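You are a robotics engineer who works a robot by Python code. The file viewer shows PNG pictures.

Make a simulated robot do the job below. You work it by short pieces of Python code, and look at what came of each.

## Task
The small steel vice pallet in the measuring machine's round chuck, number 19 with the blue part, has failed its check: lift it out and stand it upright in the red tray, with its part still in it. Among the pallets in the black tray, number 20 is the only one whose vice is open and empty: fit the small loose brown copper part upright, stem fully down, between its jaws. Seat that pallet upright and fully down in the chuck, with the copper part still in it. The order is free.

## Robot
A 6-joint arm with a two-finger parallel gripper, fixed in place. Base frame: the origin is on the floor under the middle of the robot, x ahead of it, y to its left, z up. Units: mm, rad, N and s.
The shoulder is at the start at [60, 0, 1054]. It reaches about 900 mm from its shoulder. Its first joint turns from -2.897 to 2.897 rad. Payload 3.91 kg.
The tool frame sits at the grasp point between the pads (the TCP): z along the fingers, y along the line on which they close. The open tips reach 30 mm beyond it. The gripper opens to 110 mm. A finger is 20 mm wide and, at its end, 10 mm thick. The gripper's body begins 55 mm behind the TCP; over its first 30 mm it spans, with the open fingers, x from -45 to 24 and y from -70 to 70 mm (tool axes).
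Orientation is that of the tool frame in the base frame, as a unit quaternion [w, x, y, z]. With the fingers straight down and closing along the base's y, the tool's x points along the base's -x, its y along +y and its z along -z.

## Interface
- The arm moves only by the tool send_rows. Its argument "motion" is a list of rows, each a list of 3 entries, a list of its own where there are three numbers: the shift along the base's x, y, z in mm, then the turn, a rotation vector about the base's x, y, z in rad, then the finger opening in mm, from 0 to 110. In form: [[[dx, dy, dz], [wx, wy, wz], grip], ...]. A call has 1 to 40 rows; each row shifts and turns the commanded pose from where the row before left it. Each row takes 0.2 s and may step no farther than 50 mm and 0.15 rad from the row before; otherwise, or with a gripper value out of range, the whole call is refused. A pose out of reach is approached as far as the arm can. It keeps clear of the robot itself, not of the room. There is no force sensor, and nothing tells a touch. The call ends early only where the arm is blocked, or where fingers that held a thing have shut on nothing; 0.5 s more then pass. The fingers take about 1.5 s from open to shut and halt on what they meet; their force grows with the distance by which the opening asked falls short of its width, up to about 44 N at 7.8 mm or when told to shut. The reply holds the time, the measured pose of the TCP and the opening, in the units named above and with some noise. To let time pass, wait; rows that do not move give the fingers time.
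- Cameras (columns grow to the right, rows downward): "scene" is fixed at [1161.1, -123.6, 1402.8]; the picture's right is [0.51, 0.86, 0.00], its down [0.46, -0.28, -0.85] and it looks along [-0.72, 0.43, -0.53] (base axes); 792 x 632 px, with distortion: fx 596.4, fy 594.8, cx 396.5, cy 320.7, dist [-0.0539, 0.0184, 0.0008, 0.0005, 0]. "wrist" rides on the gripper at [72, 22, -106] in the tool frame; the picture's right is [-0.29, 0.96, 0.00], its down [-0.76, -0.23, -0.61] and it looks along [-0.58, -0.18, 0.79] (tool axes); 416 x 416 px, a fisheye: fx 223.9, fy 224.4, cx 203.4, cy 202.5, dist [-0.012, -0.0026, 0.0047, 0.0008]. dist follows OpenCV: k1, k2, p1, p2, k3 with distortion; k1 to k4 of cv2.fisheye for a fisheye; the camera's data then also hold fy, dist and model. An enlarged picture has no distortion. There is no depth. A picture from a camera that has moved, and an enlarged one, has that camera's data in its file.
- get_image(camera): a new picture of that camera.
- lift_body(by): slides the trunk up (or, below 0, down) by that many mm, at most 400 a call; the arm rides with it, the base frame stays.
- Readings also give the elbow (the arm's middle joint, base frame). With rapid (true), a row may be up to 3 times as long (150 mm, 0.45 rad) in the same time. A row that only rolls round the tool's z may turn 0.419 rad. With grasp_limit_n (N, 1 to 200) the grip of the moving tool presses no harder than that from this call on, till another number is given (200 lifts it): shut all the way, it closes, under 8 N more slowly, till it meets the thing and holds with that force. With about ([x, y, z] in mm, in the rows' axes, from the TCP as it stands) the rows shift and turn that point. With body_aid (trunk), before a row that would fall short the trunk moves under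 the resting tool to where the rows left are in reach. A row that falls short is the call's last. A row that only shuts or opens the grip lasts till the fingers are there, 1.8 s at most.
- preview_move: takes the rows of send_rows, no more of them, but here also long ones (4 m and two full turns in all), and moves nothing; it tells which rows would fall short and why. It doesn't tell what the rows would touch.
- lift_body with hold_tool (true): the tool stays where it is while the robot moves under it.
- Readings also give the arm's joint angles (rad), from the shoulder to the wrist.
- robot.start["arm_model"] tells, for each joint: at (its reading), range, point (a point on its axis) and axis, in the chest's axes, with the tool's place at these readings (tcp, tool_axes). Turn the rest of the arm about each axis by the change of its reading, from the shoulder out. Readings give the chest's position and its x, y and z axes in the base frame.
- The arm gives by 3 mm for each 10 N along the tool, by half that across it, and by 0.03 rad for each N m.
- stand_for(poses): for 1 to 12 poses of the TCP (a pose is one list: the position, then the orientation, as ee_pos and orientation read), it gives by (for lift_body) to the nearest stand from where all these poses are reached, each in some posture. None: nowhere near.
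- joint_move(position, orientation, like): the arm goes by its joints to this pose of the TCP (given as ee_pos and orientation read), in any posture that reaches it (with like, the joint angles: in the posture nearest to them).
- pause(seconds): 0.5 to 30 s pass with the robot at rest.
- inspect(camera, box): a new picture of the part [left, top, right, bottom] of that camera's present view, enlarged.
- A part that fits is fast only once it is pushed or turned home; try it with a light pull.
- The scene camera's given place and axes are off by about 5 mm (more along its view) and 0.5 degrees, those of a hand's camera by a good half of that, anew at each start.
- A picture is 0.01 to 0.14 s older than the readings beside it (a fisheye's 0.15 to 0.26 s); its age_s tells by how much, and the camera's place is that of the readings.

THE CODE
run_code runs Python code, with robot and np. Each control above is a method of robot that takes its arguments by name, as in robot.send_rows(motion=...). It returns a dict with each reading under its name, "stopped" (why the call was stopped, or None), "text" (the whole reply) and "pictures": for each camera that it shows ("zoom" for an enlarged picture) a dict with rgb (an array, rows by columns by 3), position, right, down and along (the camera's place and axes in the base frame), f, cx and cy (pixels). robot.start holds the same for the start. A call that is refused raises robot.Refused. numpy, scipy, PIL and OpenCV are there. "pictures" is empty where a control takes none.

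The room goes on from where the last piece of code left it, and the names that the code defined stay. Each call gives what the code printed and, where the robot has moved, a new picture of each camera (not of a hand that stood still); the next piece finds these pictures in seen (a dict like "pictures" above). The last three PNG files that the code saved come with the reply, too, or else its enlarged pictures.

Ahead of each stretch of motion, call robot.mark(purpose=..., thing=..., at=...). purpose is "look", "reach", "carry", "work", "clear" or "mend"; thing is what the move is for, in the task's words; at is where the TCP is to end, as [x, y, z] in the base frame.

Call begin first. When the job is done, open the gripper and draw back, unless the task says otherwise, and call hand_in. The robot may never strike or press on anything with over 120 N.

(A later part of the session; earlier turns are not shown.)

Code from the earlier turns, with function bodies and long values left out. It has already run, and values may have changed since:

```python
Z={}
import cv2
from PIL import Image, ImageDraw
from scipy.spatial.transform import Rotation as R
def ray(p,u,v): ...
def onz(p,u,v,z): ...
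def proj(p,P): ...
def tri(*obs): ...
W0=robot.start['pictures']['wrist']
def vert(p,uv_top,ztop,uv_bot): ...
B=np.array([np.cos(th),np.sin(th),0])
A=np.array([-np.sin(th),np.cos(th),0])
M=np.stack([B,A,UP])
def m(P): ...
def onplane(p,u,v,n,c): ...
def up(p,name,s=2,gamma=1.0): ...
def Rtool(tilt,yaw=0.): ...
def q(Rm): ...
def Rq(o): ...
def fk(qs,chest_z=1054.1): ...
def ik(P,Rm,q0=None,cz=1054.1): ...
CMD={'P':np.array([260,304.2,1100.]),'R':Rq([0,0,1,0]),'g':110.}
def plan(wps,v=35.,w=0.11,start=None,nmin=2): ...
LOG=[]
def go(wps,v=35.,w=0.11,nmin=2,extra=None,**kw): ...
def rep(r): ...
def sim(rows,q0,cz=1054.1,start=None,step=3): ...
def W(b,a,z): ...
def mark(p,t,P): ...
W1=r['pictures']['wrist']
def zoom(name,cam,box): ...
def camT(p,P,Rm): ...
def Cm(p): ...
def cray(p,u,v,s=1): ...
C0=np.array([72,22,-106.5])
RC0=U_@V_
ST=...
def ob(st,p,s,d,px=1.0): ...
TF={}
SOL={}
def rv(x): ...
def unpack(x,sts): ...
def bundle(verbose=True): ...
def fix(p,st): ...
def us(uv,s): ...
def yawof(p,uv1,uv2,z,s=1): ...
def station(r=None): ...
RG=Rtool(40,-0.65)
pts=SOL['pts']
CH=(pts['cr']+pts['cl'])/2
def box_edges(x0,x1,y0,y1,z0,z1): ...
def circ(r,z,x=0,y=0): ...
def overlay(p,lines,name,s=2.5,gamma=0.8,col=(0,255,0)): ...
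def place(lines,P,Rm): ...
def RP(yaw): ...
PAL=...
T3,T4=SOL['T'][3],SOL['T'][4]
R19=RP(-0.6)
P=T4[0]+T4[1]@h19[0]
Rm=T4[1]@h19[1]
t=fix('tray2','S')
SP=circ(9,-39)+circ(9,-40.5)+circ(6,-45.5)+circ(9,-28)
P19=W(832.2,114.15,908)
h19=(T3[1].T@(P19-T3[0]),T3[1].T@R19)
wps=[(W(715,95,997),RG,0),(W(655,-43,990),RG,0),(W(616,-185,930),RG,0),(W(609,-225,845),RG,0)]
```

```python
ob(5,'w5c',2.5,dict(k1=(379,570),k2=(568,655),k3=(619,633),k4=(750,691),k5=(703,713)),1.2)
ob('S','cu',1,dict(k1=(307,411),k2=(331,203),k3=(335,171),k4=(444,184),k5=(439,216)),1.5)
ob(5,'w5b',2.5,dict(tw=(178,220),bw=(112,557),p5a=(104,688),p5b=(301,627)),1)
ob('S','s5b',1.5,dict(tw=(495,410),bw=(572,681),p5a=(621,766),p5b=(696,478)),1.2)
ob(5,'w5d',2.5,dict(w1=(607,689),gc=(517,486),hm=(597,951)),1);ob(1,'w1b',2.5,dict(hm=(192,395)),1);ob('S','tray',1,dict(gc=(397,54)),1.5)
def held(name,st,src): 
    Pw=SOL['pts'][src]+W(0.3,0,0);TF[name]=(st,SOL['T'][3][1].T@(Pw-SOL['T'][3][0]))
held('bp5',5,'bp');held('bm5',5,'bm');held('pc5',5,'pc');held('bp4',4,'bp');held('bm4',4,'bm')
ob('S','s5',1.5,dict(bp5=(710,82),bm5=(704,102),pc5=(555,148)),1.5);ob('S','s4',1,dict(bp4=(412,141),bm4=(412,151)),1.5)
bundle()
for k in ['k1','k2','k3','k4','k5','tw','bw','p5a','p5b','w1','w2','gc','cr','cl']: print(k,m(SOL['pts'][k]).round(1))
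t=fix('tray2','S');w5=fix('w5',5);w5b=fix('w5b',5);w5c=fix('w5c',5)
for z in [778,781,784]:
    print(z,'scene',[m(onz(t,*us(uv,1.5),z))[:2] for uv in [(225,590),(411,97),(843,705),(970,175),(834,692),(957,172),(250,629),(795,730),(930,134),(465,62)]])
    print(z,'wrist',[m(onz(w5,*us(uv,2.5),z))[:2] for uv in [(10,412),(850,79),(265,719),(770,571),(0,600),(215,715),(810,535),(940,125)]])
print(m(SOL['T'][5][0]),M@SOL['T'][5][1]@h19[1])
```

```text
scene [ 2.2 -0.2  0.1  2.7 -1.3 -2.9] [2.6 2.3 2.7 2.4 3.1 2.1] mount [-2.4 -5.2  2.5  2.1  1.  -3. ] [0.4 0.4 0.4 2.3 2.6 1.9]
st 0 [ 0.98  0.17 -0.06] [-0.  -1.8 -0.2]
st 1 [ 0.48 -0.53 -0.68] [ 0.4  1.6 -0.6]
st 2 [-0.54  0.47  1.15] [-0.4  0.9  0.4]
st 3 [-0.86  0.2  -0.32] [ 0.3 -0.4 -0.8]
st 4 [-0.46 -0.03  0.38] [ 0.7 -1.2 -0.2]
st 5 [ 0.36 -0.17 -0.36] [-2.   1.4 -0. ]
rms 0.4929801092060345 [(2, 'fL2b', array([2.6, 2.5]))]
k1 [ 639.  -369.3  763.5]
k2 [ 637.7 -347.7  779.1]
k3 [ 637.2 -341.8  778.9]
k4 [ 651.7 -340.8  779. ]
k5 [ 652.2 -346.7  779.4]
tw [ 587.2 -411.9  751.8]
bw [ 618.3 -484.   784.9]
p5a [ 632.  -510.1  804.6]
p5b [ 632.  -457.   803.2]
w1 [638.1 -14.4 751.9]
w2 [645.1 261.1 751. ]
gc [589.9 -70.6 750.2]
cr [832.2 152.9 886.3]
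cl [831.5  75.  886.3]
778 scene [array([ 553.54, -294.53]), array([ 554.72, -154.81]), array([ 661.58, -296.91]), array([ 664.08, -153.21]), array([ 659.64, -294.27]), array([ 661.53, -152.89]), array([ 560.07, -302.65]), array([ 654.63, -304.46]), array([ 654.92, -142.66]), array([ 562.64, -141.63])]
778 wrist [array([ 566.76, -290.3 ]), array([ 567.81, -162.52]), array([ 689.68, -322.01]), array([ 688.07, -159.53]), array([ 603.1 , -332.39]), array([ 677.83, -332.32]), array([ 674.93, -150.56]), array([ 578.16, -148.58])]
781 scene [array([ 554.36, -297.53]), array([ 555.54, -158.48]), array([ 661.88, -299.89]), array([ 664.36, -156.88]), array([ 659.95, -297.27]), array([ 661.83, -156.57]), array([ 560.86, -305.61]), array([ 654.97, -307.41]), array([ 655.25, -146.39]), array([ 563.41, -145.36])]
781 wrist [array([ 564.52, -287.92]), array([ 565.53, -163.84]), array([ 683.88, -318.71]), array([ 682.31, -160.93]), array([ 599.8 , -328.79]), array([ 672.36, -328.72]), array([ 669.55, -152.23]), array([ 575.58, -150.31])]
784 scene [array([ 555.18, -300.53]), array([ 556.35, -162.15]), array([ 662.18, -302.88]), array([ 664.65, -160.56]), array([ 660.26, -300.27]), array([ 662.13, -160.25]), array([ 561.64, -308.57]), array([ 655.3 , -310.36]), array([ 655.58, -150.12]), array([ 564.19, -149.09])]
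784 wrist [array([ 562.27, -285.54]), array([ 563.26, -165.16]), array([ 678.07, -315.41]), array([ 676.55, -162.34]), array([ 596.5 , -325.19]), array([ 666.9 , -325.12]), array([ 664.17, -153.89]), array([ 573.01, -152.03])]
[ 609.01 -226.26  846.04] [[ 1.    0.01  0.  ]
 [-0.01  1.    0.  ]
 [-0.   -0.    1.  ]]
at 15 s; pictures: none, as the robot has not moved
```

```python
for z in [791,792,793]:
    print(z,'scene',[m(onz(t,*us(uv,1.5),z))[:2] for uv in [(225,590),(411,97),(843,705),(970,175),(834,692),(957,172),(250,629),(795,730),(930,134),(465,62)]])
    print(z,'wrist',[m(onz(w5,*us(uv,2.5),z))[:2] for uv in [(10,412),(850,79),(265,719),(770,571),(0,600),(215,715),(810,535),(940,125)]])
print('bottom front',[m(onz(w5,*us(uv,2.5),752)) for uv in [(0,195),(430,0)]],m(onz(t,*us((513,836),1.5),752)))
print('floor fillet',[m(onplane(w5,*us(uv,2.5),B,660.5)) for uv in [(240,602),(740,444)]],m(onplane(t,*us((680,255),1.5),A,-164)))
def rect(hx,hy,z): return [np.array([[hx,hy,z],[-hx,hy,z],[-hx,-hy,z],[hx,-hy,z],[hx,hy,z]],float)]
TR=place(rect(55,80,40)+rect(52.5,77.5,40)+rect(55,80,0)+rect(52.5,77.5,2.5),W(609.8,-239.2,752),RP(-0.7))
T=SOL['T'][5];HP=place(rect(27,27,0)+SP,T[0]+T[1]@h19[0],T[1]@h19[1])
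overlay(w5,TR+HP,'a.png');overlay(fix('s5','S'),TR+HP,'b.png',1.5)
print('pallet',m(T[0]+T[1]@h19[0]))
```

```text
791 scene [array([ 557.08, -307.52]), array([ 558.24, -170.71]), array([ 662.87, -309.85]), array([ 665.32, -169.14]), array([ 660.98, -307.27]), array([ 662.83, -168.83]), array([ 563.48, -315.47]), array([ 656.07, -317.24]), array([ 656.35, -158.81]), array([ 565.99, -157.8 ])]
791 wrist [array([ 557.03, -279.98]), array([ 557.95, -168.24]), array([ 664.53, -307.71]), array([ 663.12, -165.62]), array([ 588.81, -316.79]), array([ 654.16, -316.73]), array([ 651.62, -157.78]), array([ 567.  , -156.05])]
792 scene [array([ 557.36, -308.52]), array([ 558.51, -171.93]), array([ 662.97, -310.85]), array([ 665.41, -170.36]), array([ 661.08, -308.27]), array([ 662.93, -170.05]), array([ 563.74, -316.46]), array([ 656.18, -318.23]), array([ 656.46, -160.06]), array([ 566.25, -159.04])]
792 wrist [array([ 556.28, -279.19]), array([ 557.19, -168.68]), array([ 662.59, -306.61]), array([ 661.2 , -166.09]), array([ 587.71, -315.59]), array([ 652.34, -315.53]), array([ 649.83, -158.34]), array([ 566.14, -156.63])]
793 scene [array([ 557.63, -309.52]), array([ 558.78, -173.15]), array([ 663.07, -311.84]), array([ 665.51, -171.59]), array([ 661.18, -309.27]), array([ 663.03, -171.28]), array([ 564.  , -317.45]), array([ 656.3 , -319.21]), array([ 656.57, -161.3 ]), array([ 566.51, -160.29])]
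793 wrist [array([ 555.53, -278.39]), array([ 556.43, -169.12]), array([ 660.66, -305.51]), array([ 659.28, -166.56]), array([ 586.61, -314.39]), array([ 650.52, -314.33]), array([ 648.04, -158.89]), array([ 565.28, -157.2 ])]
bottom front [array([ 556.05, -279.99,  752.  ]), array([ 556.98, -211.17,  752.  ])] [ 608.98 -314.34  752.  ]
floor fillet [array([ 660.5 , -309.33,  754.43]), array([ 660.5 , -164.13,  755.56])] [ 610.46 -164.    756.48]
pallet [ 626.41 -226.79  827.76]
at 15 s; pictures: a.png, b.png
```

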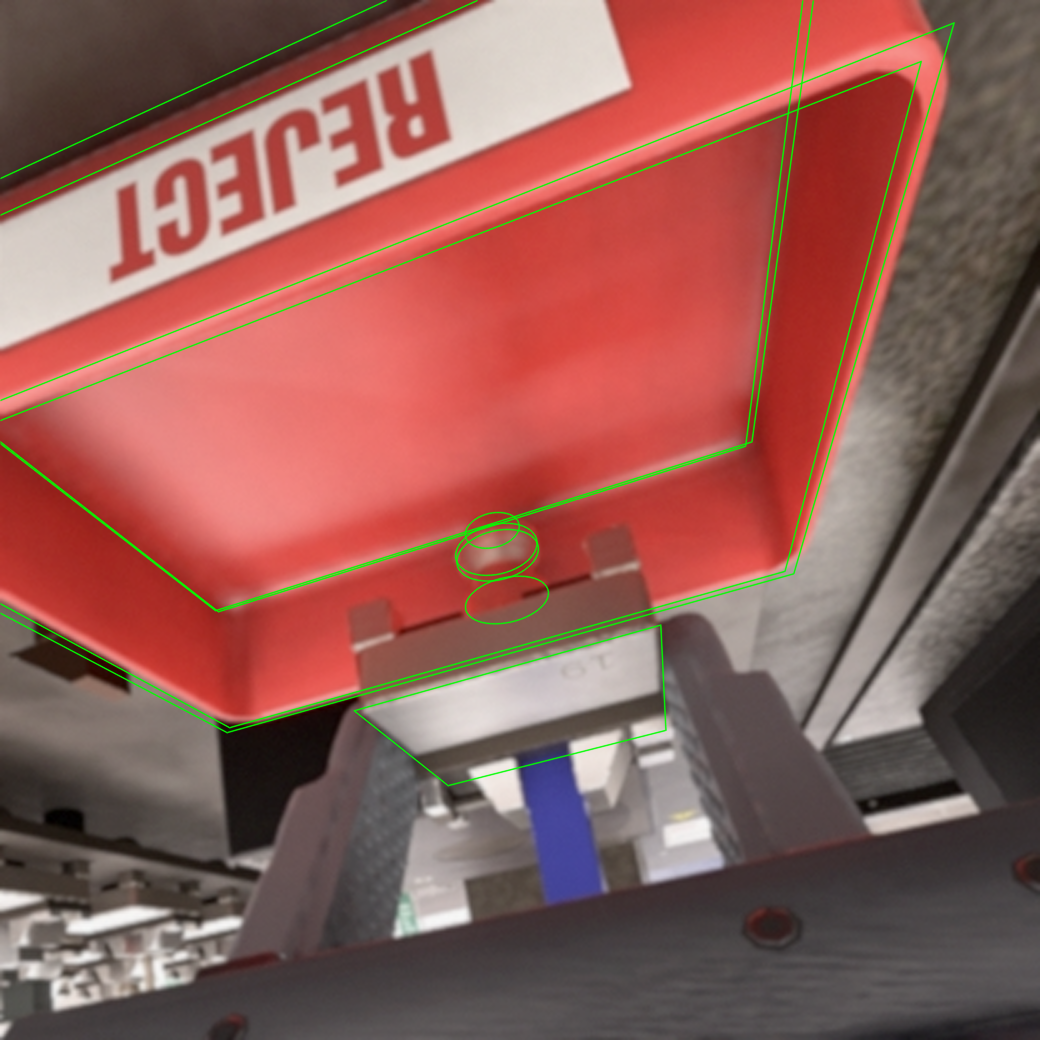

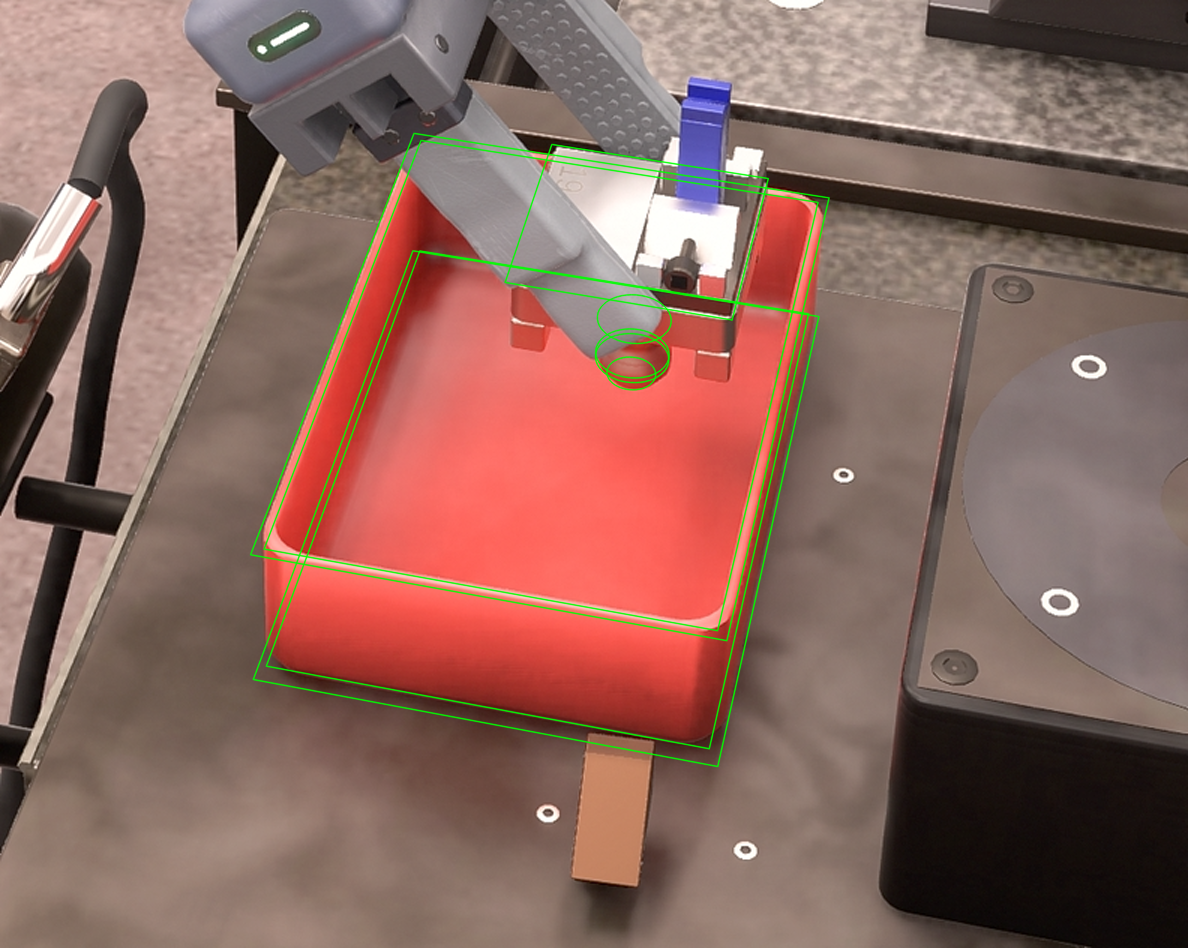

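```python
tgt=W(614.8,-225,816.5)
mark('carry','pallet 19 with the blue part',tgt)
r=go([(W(614.3,-225,826),RG,0),(tgt,RG,0)],v=6);station()
def dcam(p):
    # hand pose implied by the camera's own data
    Rm=Cm(p)@RC0.T;return m(p['position']-Rm@C0)
up(zoom('w6','wrist',[135,70,280,215]),'a.png',2.5,0.9)
up(zoom('s6','scene',[400,375,480,455]),'c.png',1.5,1)
zoom('w6b','wrist',[0,130,130,260]);zoom('w6d','wrist',[330,10,416,160])
print(dcam(Z['w5']),dcam(Z['w6']))
```

```text
stopped None t 16.6 m [ 611.25 -227.32  819.2 ] cmd [ 614.8 -225.   816.5] rot err(deg,m) [0.04 0.09 0.01] open 53.8 q [-0.407, 1.037, 0.0, 1.466, 1.662, 0.241, -1.96] chest [2.0, 1.7, 1053.4]
station 6
[ 608.35 -225.89  846.59] [ 610.81 -224.94  820.16]
at 17 s; pictures: scene, wrist, a.png, c.png
```

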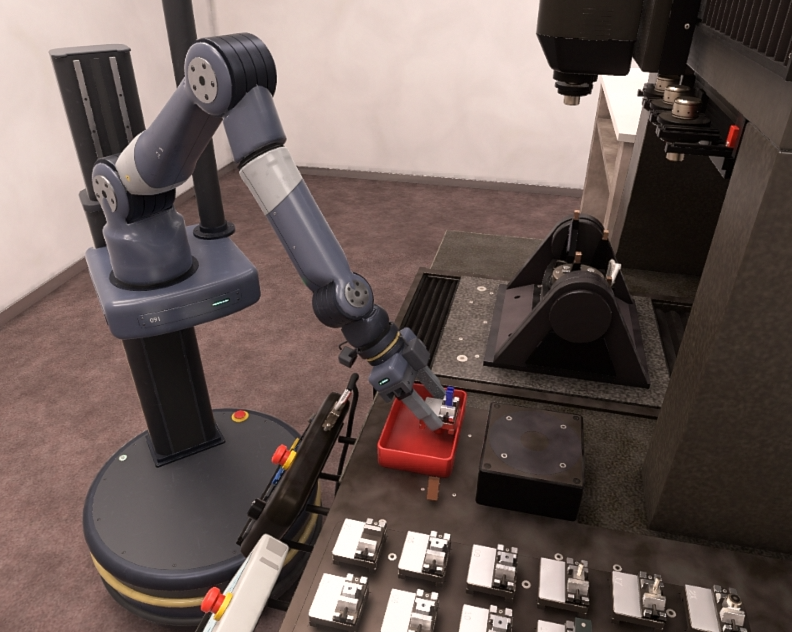

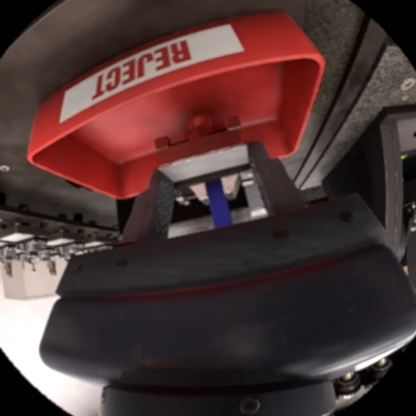

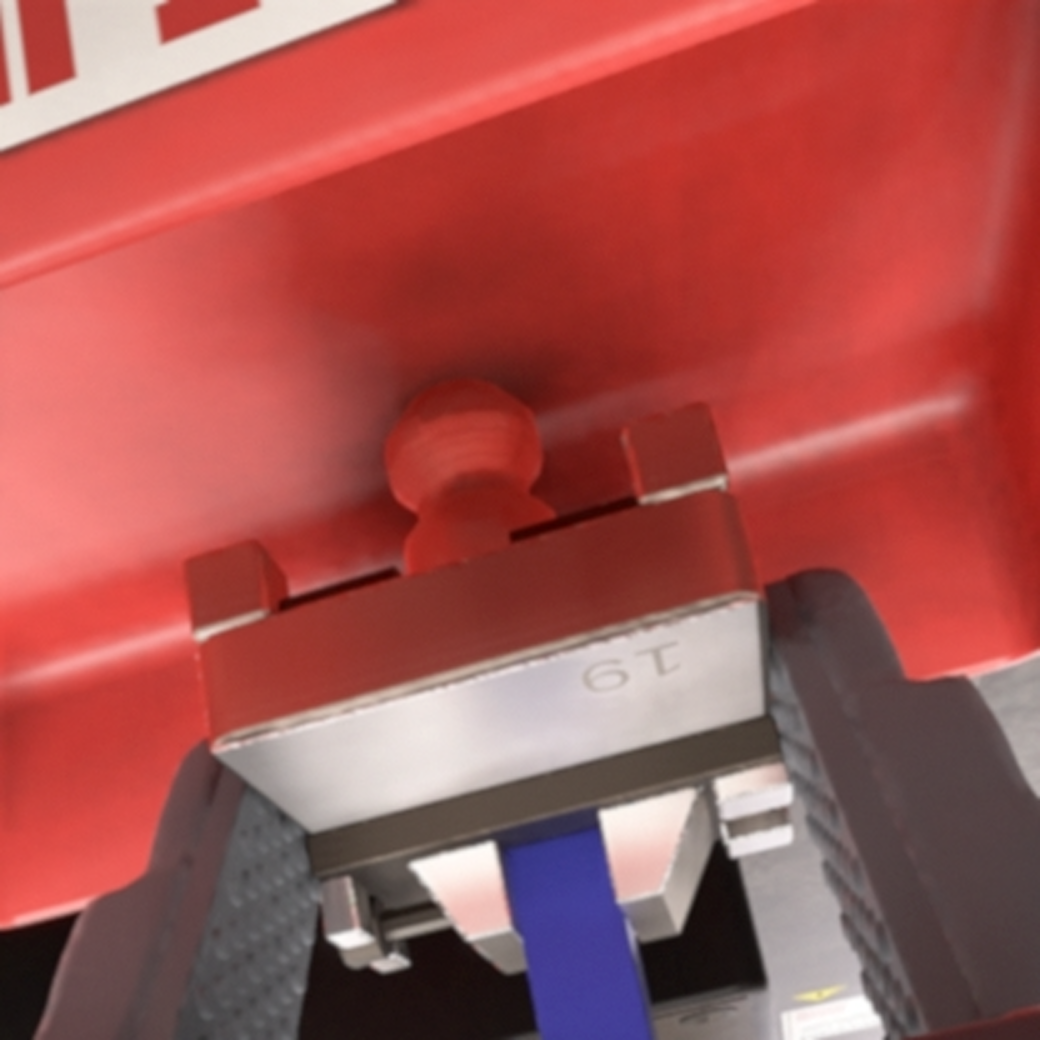

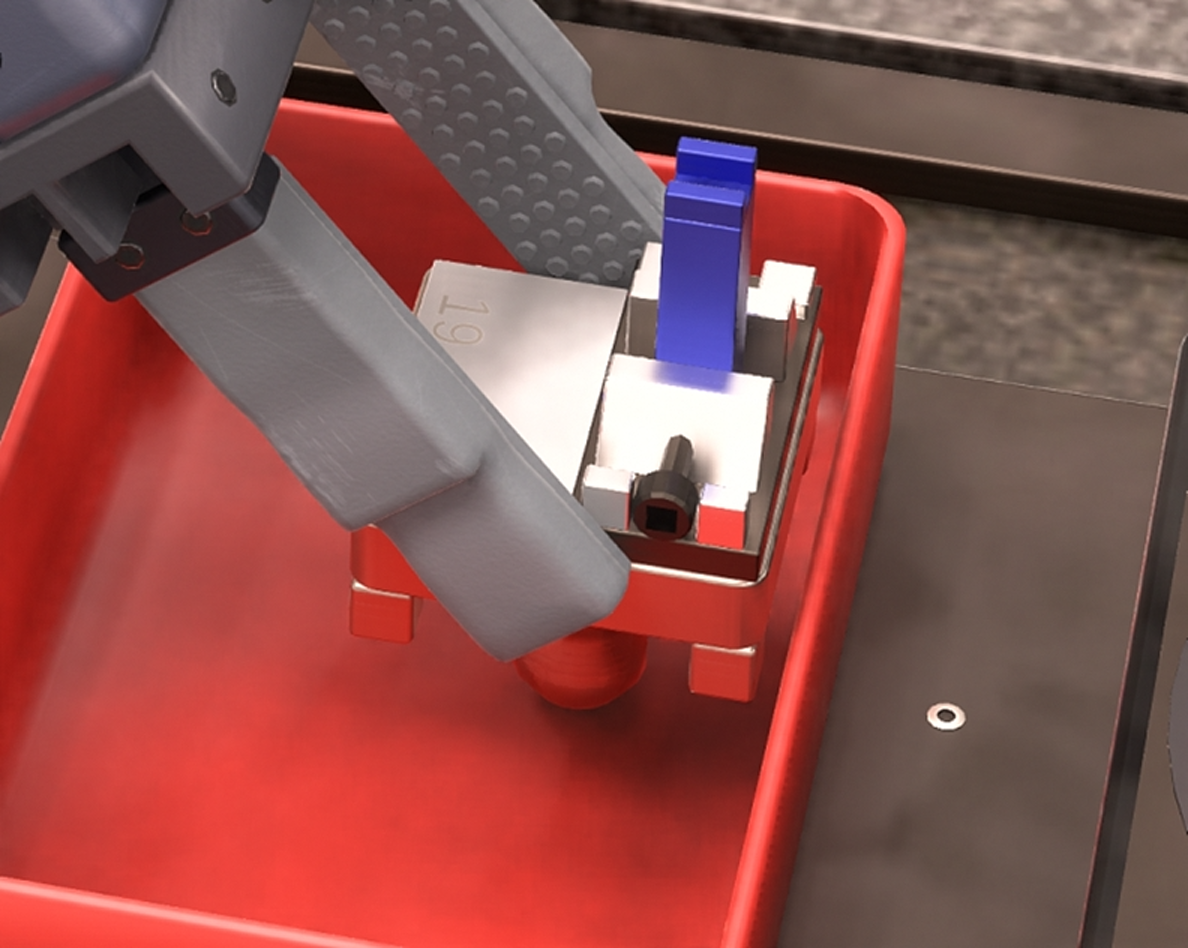

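```python
def warp(src,dst):
    """re-render zoom src in the pixel frame of zoom dst (same camera frame)"""
    k=dst['f']/src['f'];A_=np.array([[k,0,dst['cx']-k*src['cx']],[0,k,dst['cy']-k*src['cy']]])
    return cv2.warpAffine(src['rgb'],A_,dst['rgb'].shape[1::-1],flags=cv2.INTER_CUBIC)
def blend(a,b,name,s=2.5):
    ga=cv2.cvtColor(a,cv2.COLOR_RGB2GRAY);gb=cv2.cvtColor(b,cv2.COLOR_RGB2GRAY)
    up({'rgb':np.stack([ga,gb,gb],2)},name,s,0.7)
blend(warp(Z['w4'],Z['w6']),Z['w6']['rgb'],'a.png')
up(Z['w6b'],'b.png',2.5,0.7);up(Z['w6d'],'c.png',2.5,0.7)
```

```text
at 17 s; pictures: a.png, b.png, c.png
```

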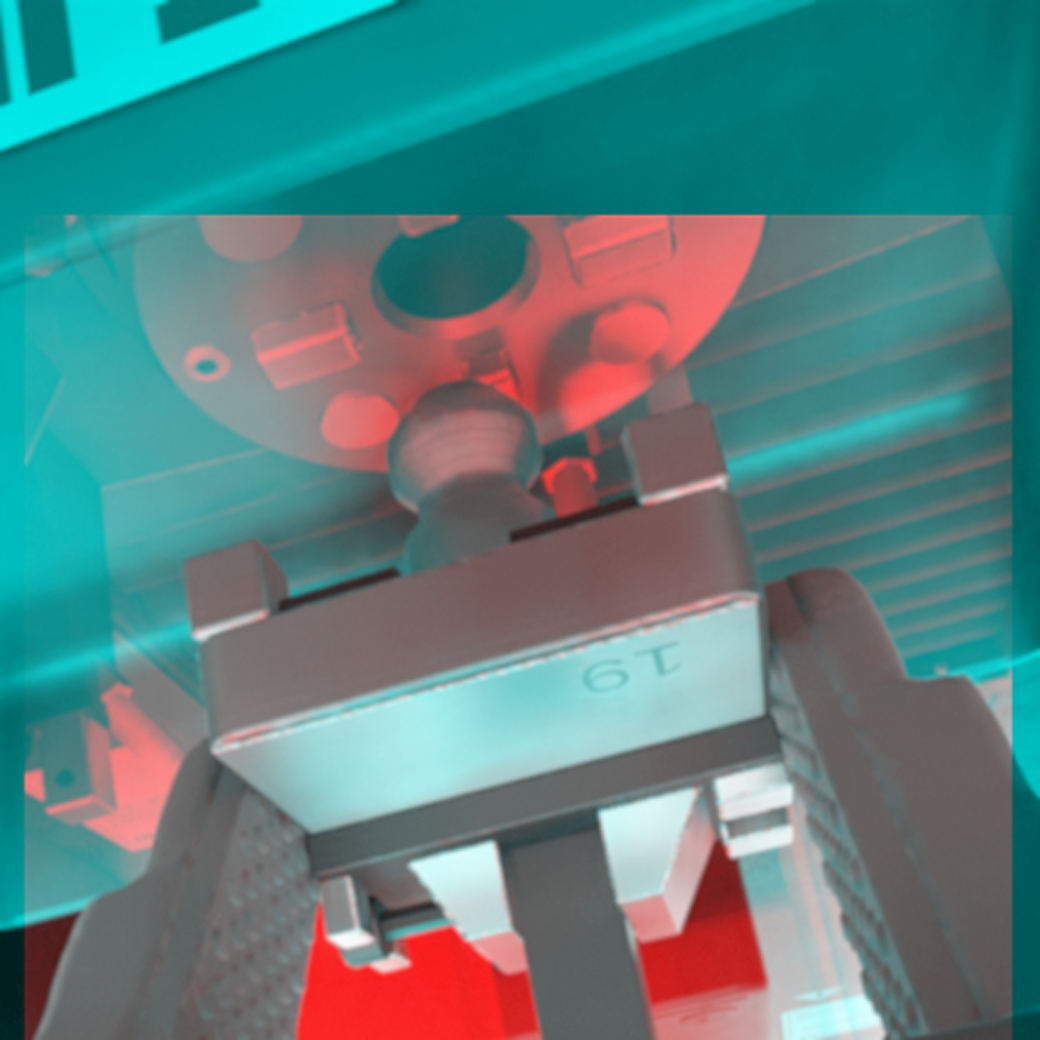

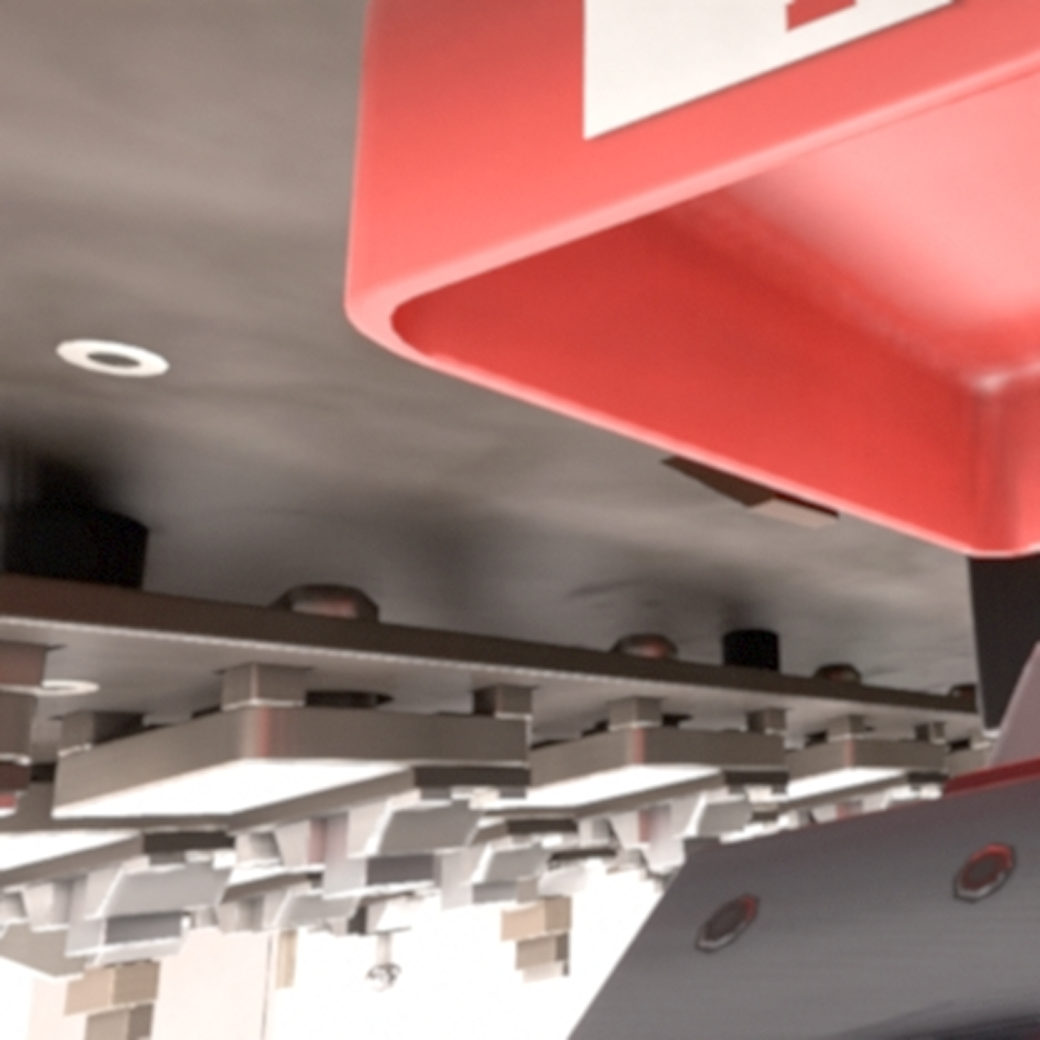

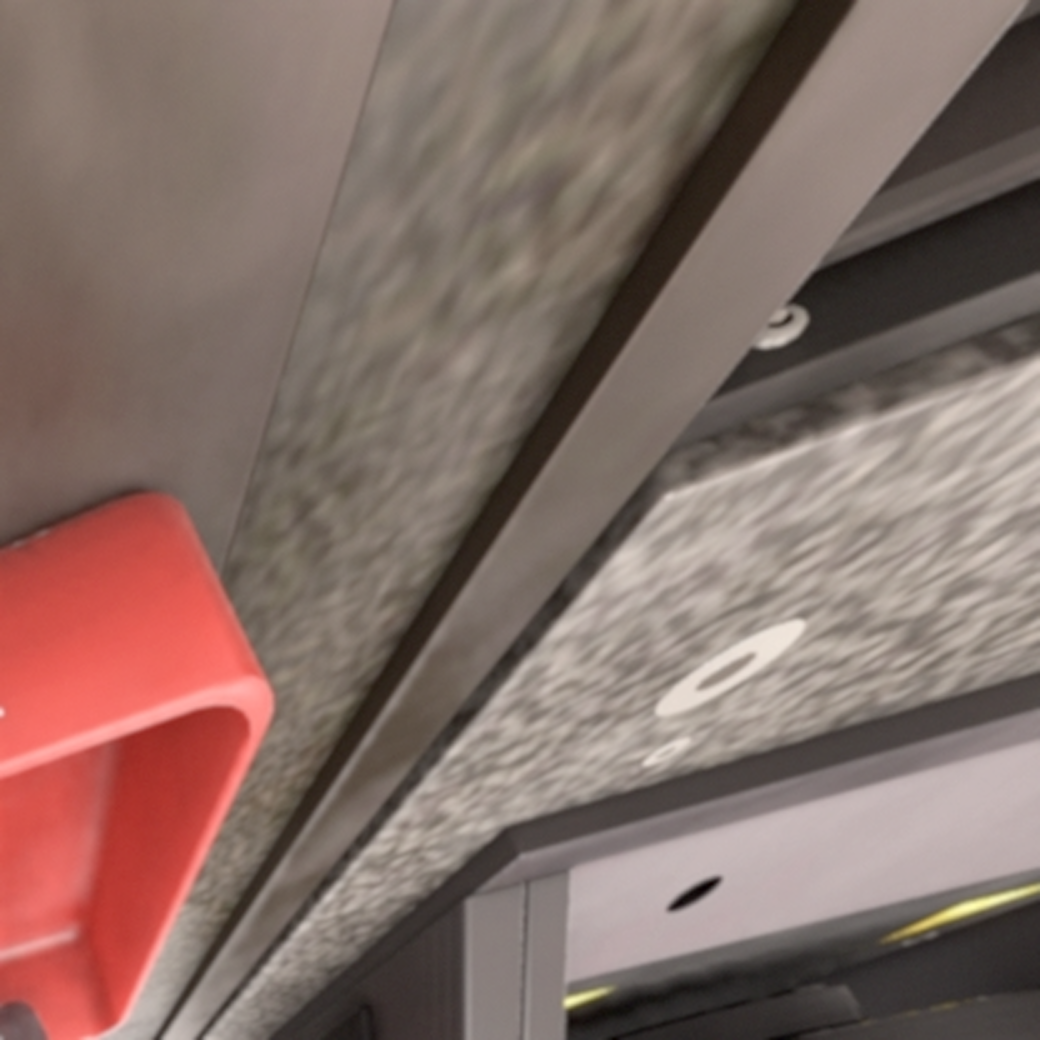

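```python
ob(6,'w6b',2.5,dict(tw=(113,358),k1=(662,461),k2=(748,508),k4=(839,516),p5a=(52,813),p5b=(250,758)),1)
ob(6,'w6d',2.5,dict(w1=(728,671),gc=(663,495),hm=(695,894)),1)
held('bp6',6,'bp');held('bm6',6,'bm');held('pc6',6,'pc')
ob('S','s6',1.5,dict(bp6=(718,148),bm6=(707,191),pc6=(433,260)),1.5)
bundle()
for k in ST: print(k,'read',m(ST[k][0]),'fit',m(SOL['T'][k][0]),'cam',dcam([W0,W1,Z['w2'],Z['w3'],Z['w4'],Z['w5'],Z['w6']][k]))
T=SOL['T'][6];print('pallet',m(T[0]+T[1]@h19[0]),np.degrees(R.from_matrix(M@T[1]@h19[1]).as_rotvec()),m(SOL['pts']['tw']))
```

```text
scene [ 2.1 -2.1 -0.2  2.8 -0.6 -4.3] [2.3 2.2 2.5 2.2 2.8 1.9] mount [-2.3 -5.1  2.2  2.5  1.6 -2.4] [0.4 0.4 0.4 2.3 2.6 1.8]
st 0 [0.79 0.13 0.02] [-0.1 -1.7 -0.2]
st 1 [ 0.39 -0.61 -0.73] [ 0.4  1.5 -0.6]
st 2 [-0.56  0.32  1.02] [-0.5  0.8  0.3]
st 3 [-0.91  0.06 -0.45] [ 0.3 -0.4 -0.8]
st 4 [-0.52 -0.17  0.34] [ 0.7 -1.3 -0.2]
st 5 [-0.24 -0.72 -0.52] [-1.8  0.8 -0.5]
st 6 [1.52 1.58 0.38] [-0.4  1.   0.8]
rms 0.512317715665399 [(2, 'fL2b', array([2.9, 2.4]))]
0 read [ 399.3    26.38 1100.  ] fit [ 400.09   26.51 1100.02] cam [ 398.08   27.87 1101.76]
1 read [717.33 114.71 985.3 ] fit [717.72 114.09 984.57] cam [717.78 114.88 986.46]
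2 read [802.82 113.87 941.3 ] fit [802.26 114.2  942.32] cam [803.11 114.07 941.9 ]
3 read [815.48 114.36 926.6 ] fit [814.57 114.41 926.15] cam [814.58 114.17 925.09]
4 read [788.46 113.55 989.9 ] fit [787.93 113.39 990.24] cam [787.86 114.17 989.66]
5 read [ 608.65 -226.09  846.4 ] fit [ 608.41 -226.81  845.88] cam [ 608.35 -225.89  846.59]
6 read [ 611.25 -227.32  819.2 ] fit [ 612.77 -225.74  819.58] cam [ 610.81 -224.94  820.16]
pallet [ 630.22 -226.25  801.35] [-0.15  0.   -0.66] [ 586.14 -412.47  751.81]
at 17 s; pictures: none, as the robot has not moved
```

```python
def shift(a,b,box):
    """sub-pixel shift of patch box=(l,t,r,b) from picture a to picture b"""
    ga=cv2.cvtColor(a['rgb'],cv2.COLOR_RGB2GRAY).astype(np.float32);gb=cv2.cvtColor(b['rgb'],cv2.COLOR_RGB2GRAY).astype(np.float32)
    l,t,r_,bt=[int(x) for x in box];c=cv2.matchTemplate(gb,ga[t:bt,l:r_],cv2.TM_CCOEFF_NORMED);y,x=np.unravel_index(c.argmax(),c.shape)
    pk=lambda u,v,w:(u-w)/(2*(u-2*v+w))
    return np.array([x+pk(*c[y,x-1:x+2])-l,y+pk(*c[y-1:y+2,x])-t]),round(float(c.max()),3)
r=go([(CMD['P']+W(0.6,0,-2),RG,0)],v=1.5)
up(zoom('s7','scene',[400,375,480,455]),'c.png',1.5,1)
up(zoom('w7','wrist',[135,70,280,215]),'a.png',2.5,0.9)
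print('blue',shift(Z['s6'],Z['s7'],(440,100,500,200)),'screw',shift(Z['s6'],Z['s7'],(400,290,500,370)),'foot',shift(Z['s6'],Z['s7'],(455,420,505,472)),'body',shift(Z['s6'],Z['s7'],(40,60,170,180)),'washer',shift(Z['s6'],Z['s7'],(610,460,650,495)))
p=fix('s7','S');print(proj(p,[W(630,-226,800)])-proj(p,[W(630,-226,801)]),proj(p,[W(631,-226,801)])-proj(p,[W(630,-226,801)]))
```

```text
stopped None t 17.6 m [ 611.32 -227.4   819.1 ] cmd [ 615.4 -225.   814.5] rot err(deg,m) [ 0.13  0.21 -0.11] open 53.8 q [-0.405, 1.038, 0.0, 1.463, 1.649, 0.244, -1.948] chest [0.5, 0.4, 1053.2]
blue (array([0.  , 0.15]), 0.988) screw (array([0.13, 0.14]), 0.996) foot (array([0.37, 0.11]), 0.987) body (array([-0.18,  1.02]), 0.994) washer (array([-0.,  0.]), 1.0)
[[-0.21  3.93]] [[5.08 0.78]]
at 18 s; pictures: scene, wrist, c.png, a.png
```

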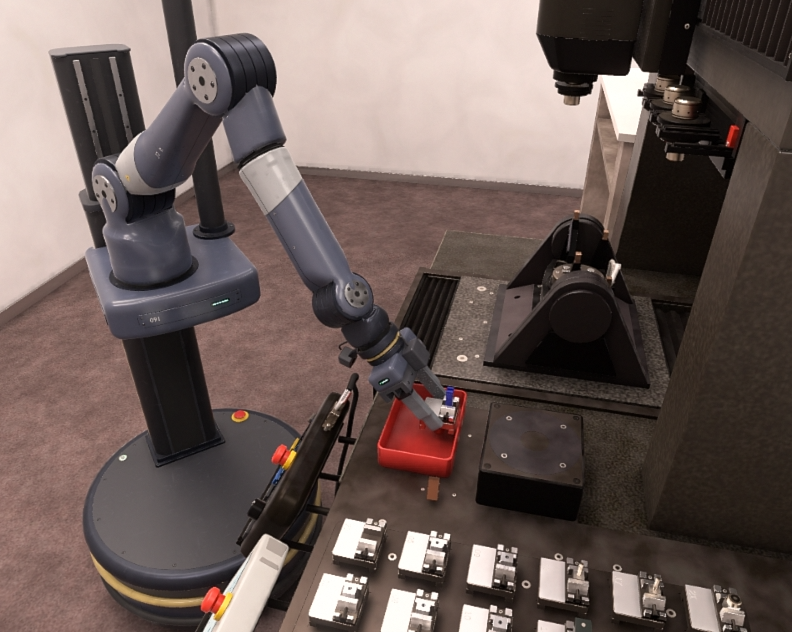

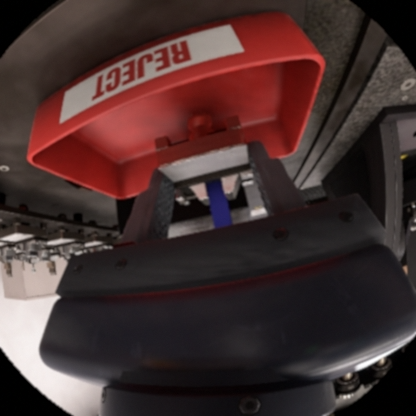

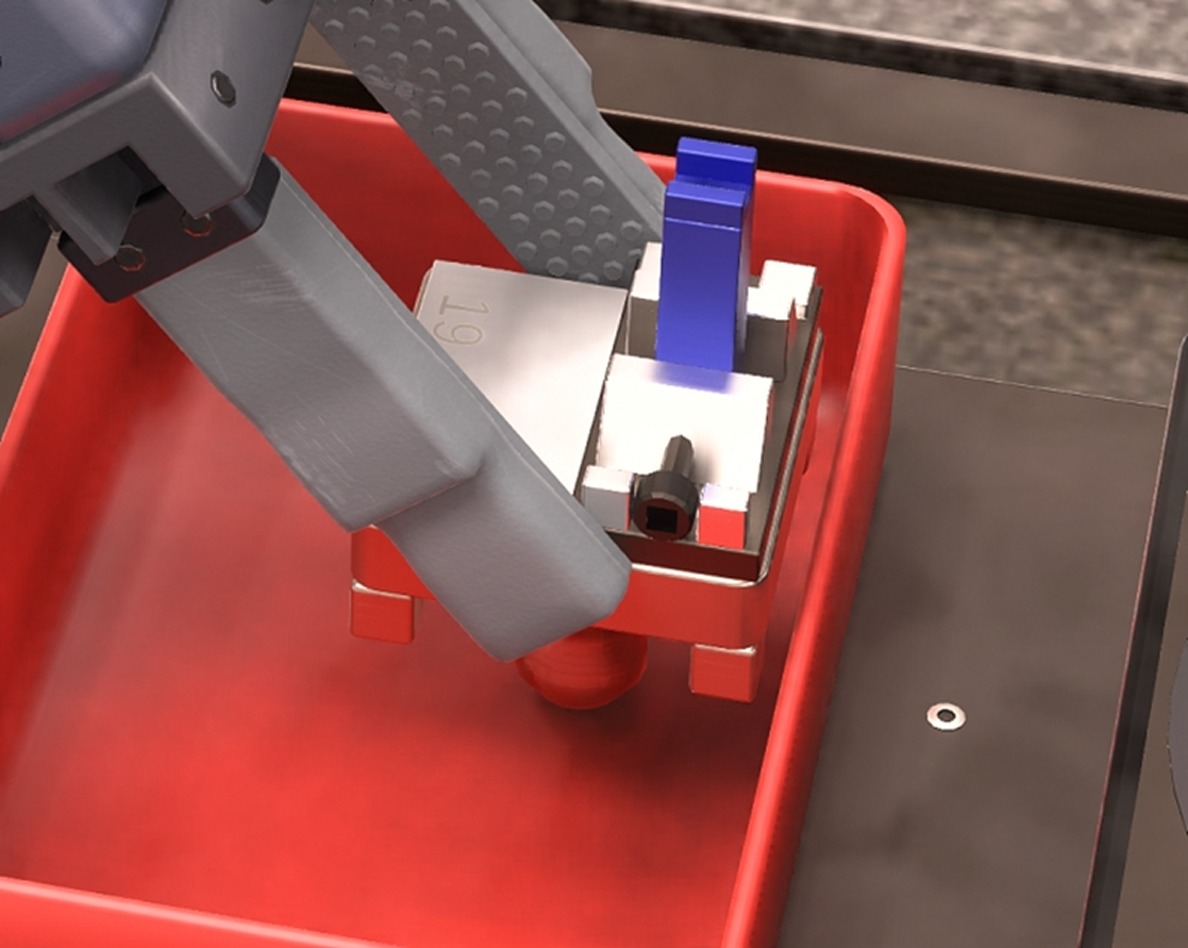

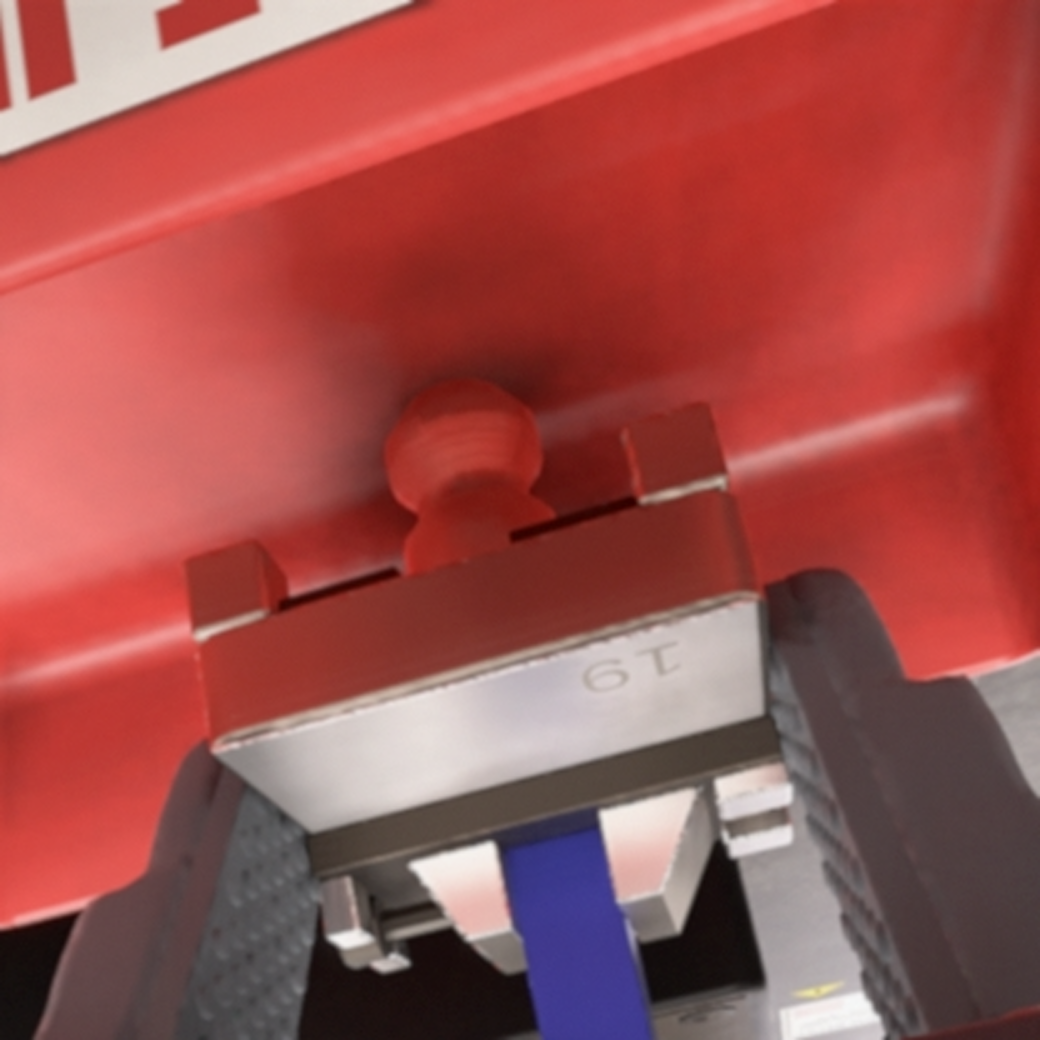

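```python
mark('clear','pallet 19 with the blue part',W(613.9,-225,817.4))
z3=[0,0,0]
r=go([(W(613.9,-225,817.4),RG,0)],v=3,extra=[[z3,z3,52.],[z3,z3,58.],[z3,z3,66.]])
up(zoom('s8','scene',[400,375,480,455]),'c.png',1.5,1)
up(zoom('w8','wrist',[135,70,280,215]),'a.png',2.5,0.9)
print('blue',shift(Z['s6'],Z['s8'],(440,100,500,200)),'screw',shift(Z['s6'],Z['s8'],(420,290,500,370)),'foot',shift(Z['s6'],Z['s8'],(455,420,505,472)))
```

```text
stopped None t 19.2 m [ 613.67 -226.22  818.9 ] cmd [ 613.9 -225.   817.4] rot err(deg,m) [ 0.03 -0.02 -0.1 ] open 65.9 q [-0.405, 1.037, 0.0, 1.468, 1.686, 0.243, -1.984] chest [1.3, 0.3, 1053.2]
blue (array([0.39, 4.95]), 0.855) screw (array([0.25, 5.38]), 0.994) foot (array([0.16, 5.38]), 0.967)
at 19 s; pictures: scene, wrist, c.png, a.png
```

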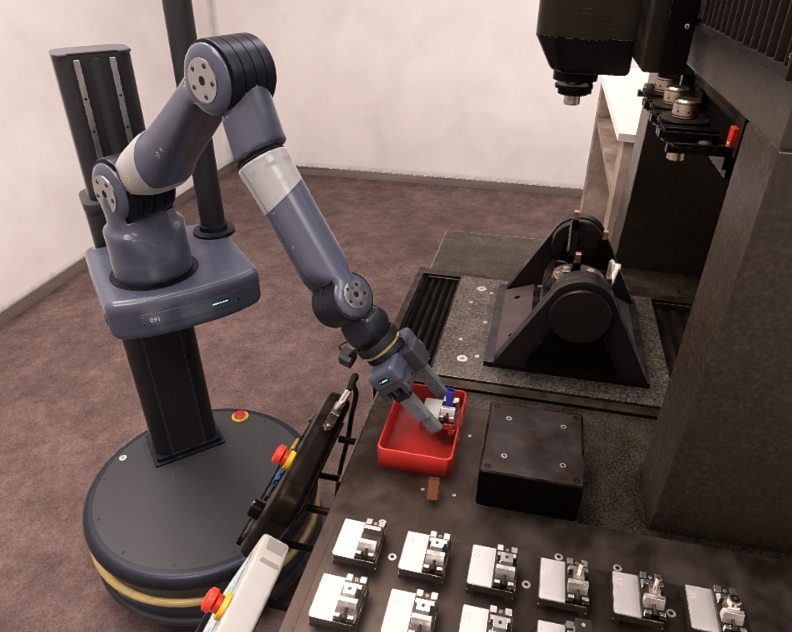

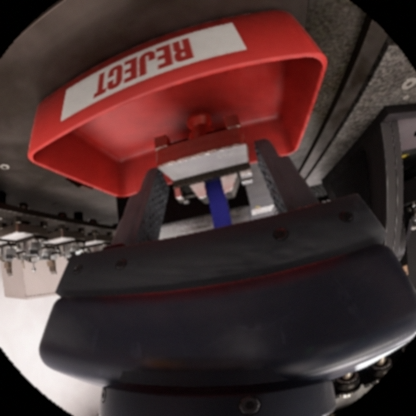

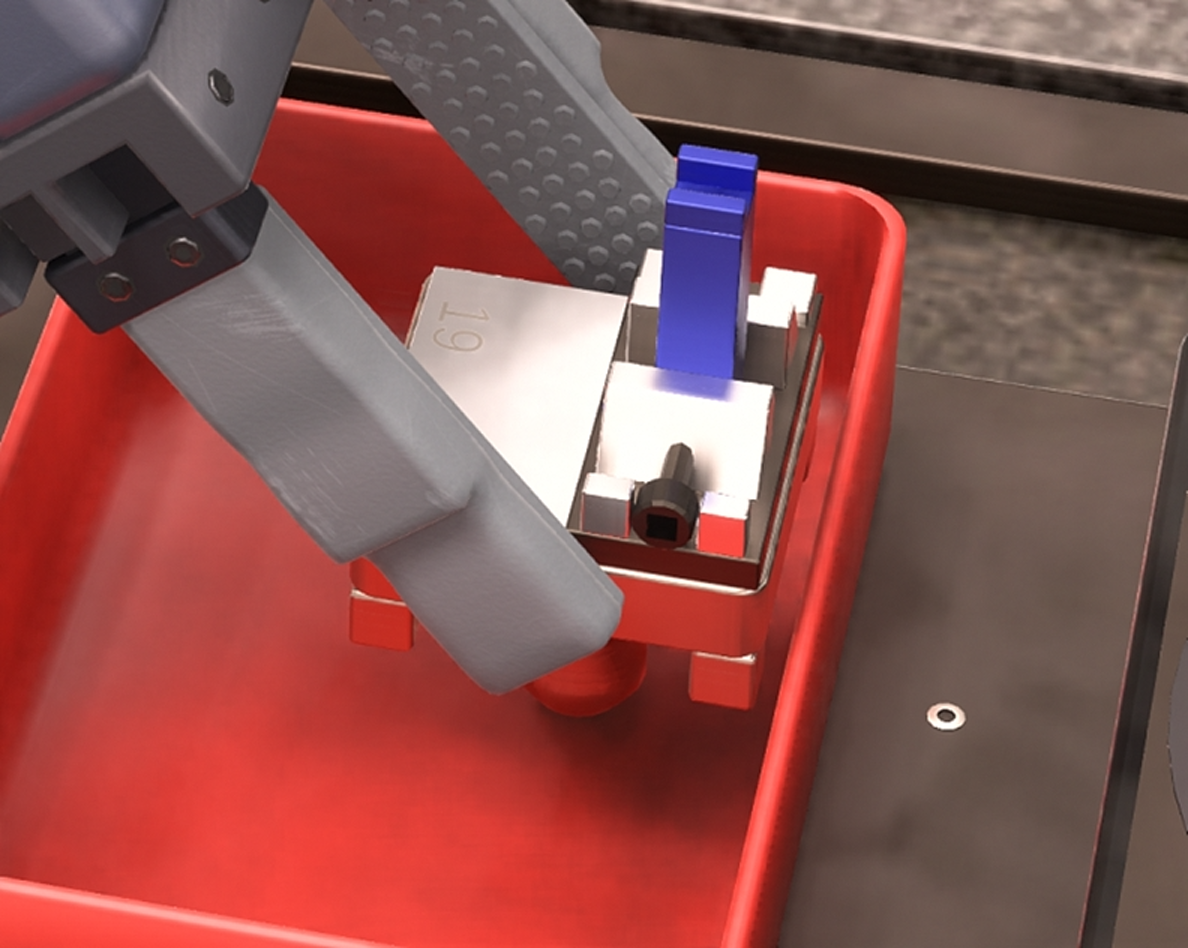

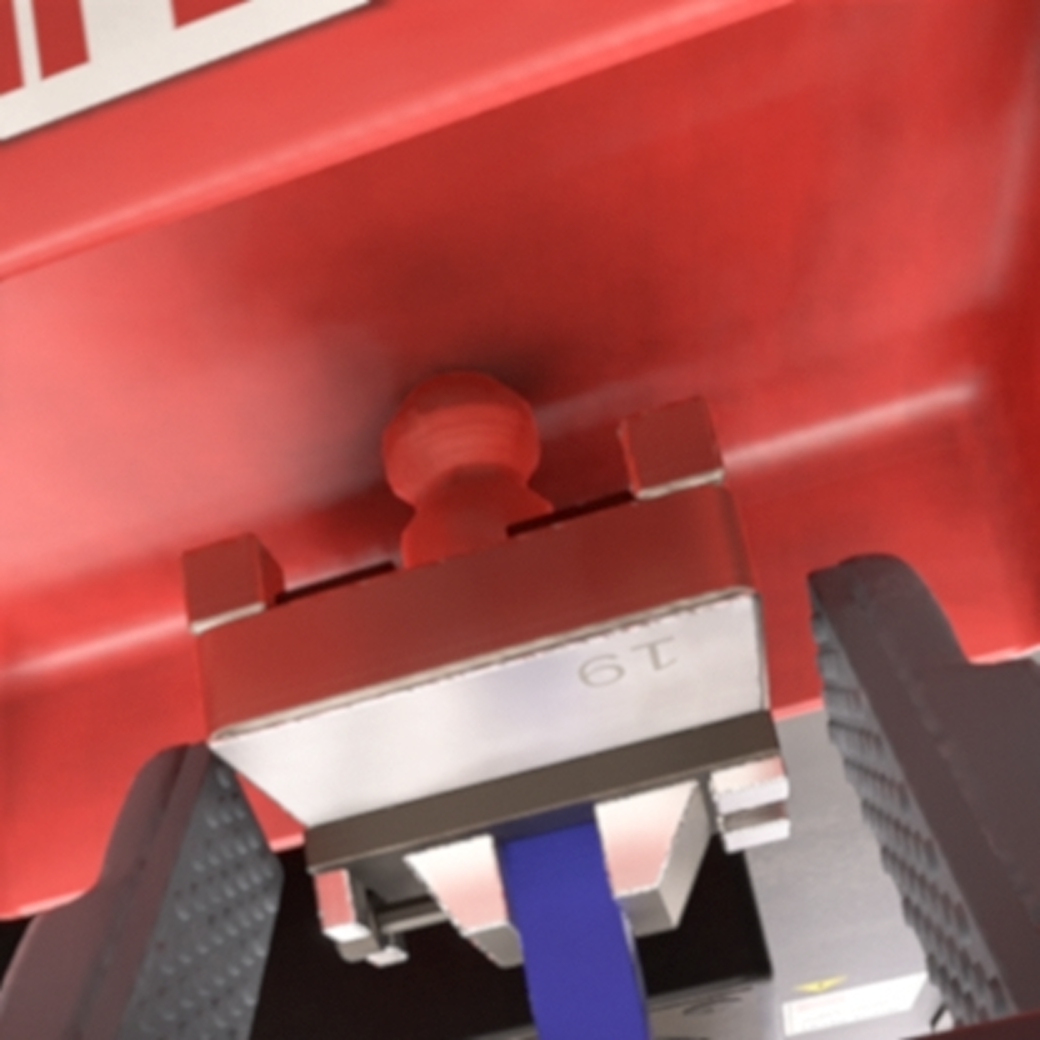

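```python
pts=SOL['pts']
for k in ['k1','k2','k3','k4','k5','p5a','p5b','bw','tw']: print(k,m(pts[k]))
nb=RP(3.9)[:,0]
w5c=fix('w5c',5)
for off in [0,-0.7,-1.5]:
    print(off,[m(onplane(w5c,*us(uv,2.5),nb,nb@pts['k2']+off)) for uv in [(459,465),(460,533),(535,502),(465,537),(542,506),(379,570)]])
p=fix('p20','S')
for z in [803,804,805]:
    c=[m(onz(p,*uv,z)) for uv in [(279,114),(166,408),(526,482),(620,178)]];print(np.array(c).round(1).tolist())
print('fixed jaw',[m(x) for x in vert(p,(426,190),820,(427,236))],[m(x) for x in vert(p,(566,218),820,(563,264))])
print('jaw tops',[m(onz(p,*uv,820)) for uv in [(426,190),(566,218),(436,162),(574,189),(396,275),(538,306),(386,303),(529,334)]])
print('base',[m(onz(p,*uv,809.3)) for uv in [(427,236),(563,264),(349,426),(519,464),(527,154)]])
up(zoom('cu2','scene',[412,466,456,512]),'a.png',1.5,0.5)
up(zoom('p20b','scene',[345,512,395,567]),'b.png',1.5,0.7)
```

```text
k1 [ 638.09 -369.83  763.35]
k2 [ 636.69 -348.29  779.02]
k3 [ 636.2  -342.37  778.78]
k4 [ 650.74 -341.38  778.86]
k5 [ 651.18 -347.27  779.26]
p5a [ 630.73 -510.56  804.2 ]
p5b [ 630.91 -457.66  803.15]
bw [ 617.15 -484.6   784.78]
tw [ 586.14 -412.47  751.81]
0 [array([ 637.5 , -360.06,  755.71]), array([ 637.5 , -360.16,  762.76]), array([ 636.9 , -351.27,  762.64]), array([ 637.46, -359.58,  763.38]), array([ 636.84, -350.48,  763.33]), array([ 638.17, -370.  ,  763.27])]
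-0.7 [array([ 636.74, -359.29,  756.35]), array([ 636.75, -359.39,  763.37]), array([ 636.15, -350.55,  763.24]), array([ 636.71, -358.82,  763.97]), array([ 636.09, -349.76,  763.92]), array([ 637.42, -369.18,  763.86])]
-1.5 [array([ 635.88, -358.42,  757.07]), array([ 635.89, -358.52,  764.05]), array([ 635.29, -349.72,  763.93]), array([ 635.85, -357.94,  764.66]), array([ 635.23, -348.94,  764.61]), array([ 636.55, -368.25,  764.55])]
[[551.6, -457.4, 803.0], [551.2, -509.6, 803.0], [603.6, -509.4, 803.0], [604.1, -456.9, 803.0]]
[[551.9, -458.1, 804.0], [551.5, -510.3, 804.0], [603.8, -510.1, 804.0], [604.3, -457.7, 804.0]]
[[552.2, -458.9, 805.0], [551.8, -510.9, 805.0], [604.0, -510.8, 805.0], [604.5, -458.5, 805.0]]
fixed jaw [array([ 580.91, -478.43,  820.  ]), array([ 580.79, -478.47,  809.94])] [array([ 601.61, -478.5 ,  820.  ]), array([ 601.08, -478.64,  809.96])]
jaw tops [array([ 580.91, -478.43,  820.  ]), array([ 601.61, -478.5 ,  820.  ]), array([ 580.99, -473.42,  820.  ]), array([ 601.49, -473.42,  820.  ]), array([ 580.73, -493.27,  820.  ]), array([ 601.47, -493.67,  820.  ]), array([ 580.66, -498.05,  820.  ]), array([ 601.42, -498.39,  820.  ])]
base [array([ 580.63, -477.99,  809.3 ]), array([ 600.95, -478.15,  809.3 ]), array([ 578.67, -510.83,  809.3 ]), array([ 603.21, -511.25,  809.3 ]), array([ 591.01, -460.78,  809.3 ])]
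at 19 s; pictures: a.png, b.png
```

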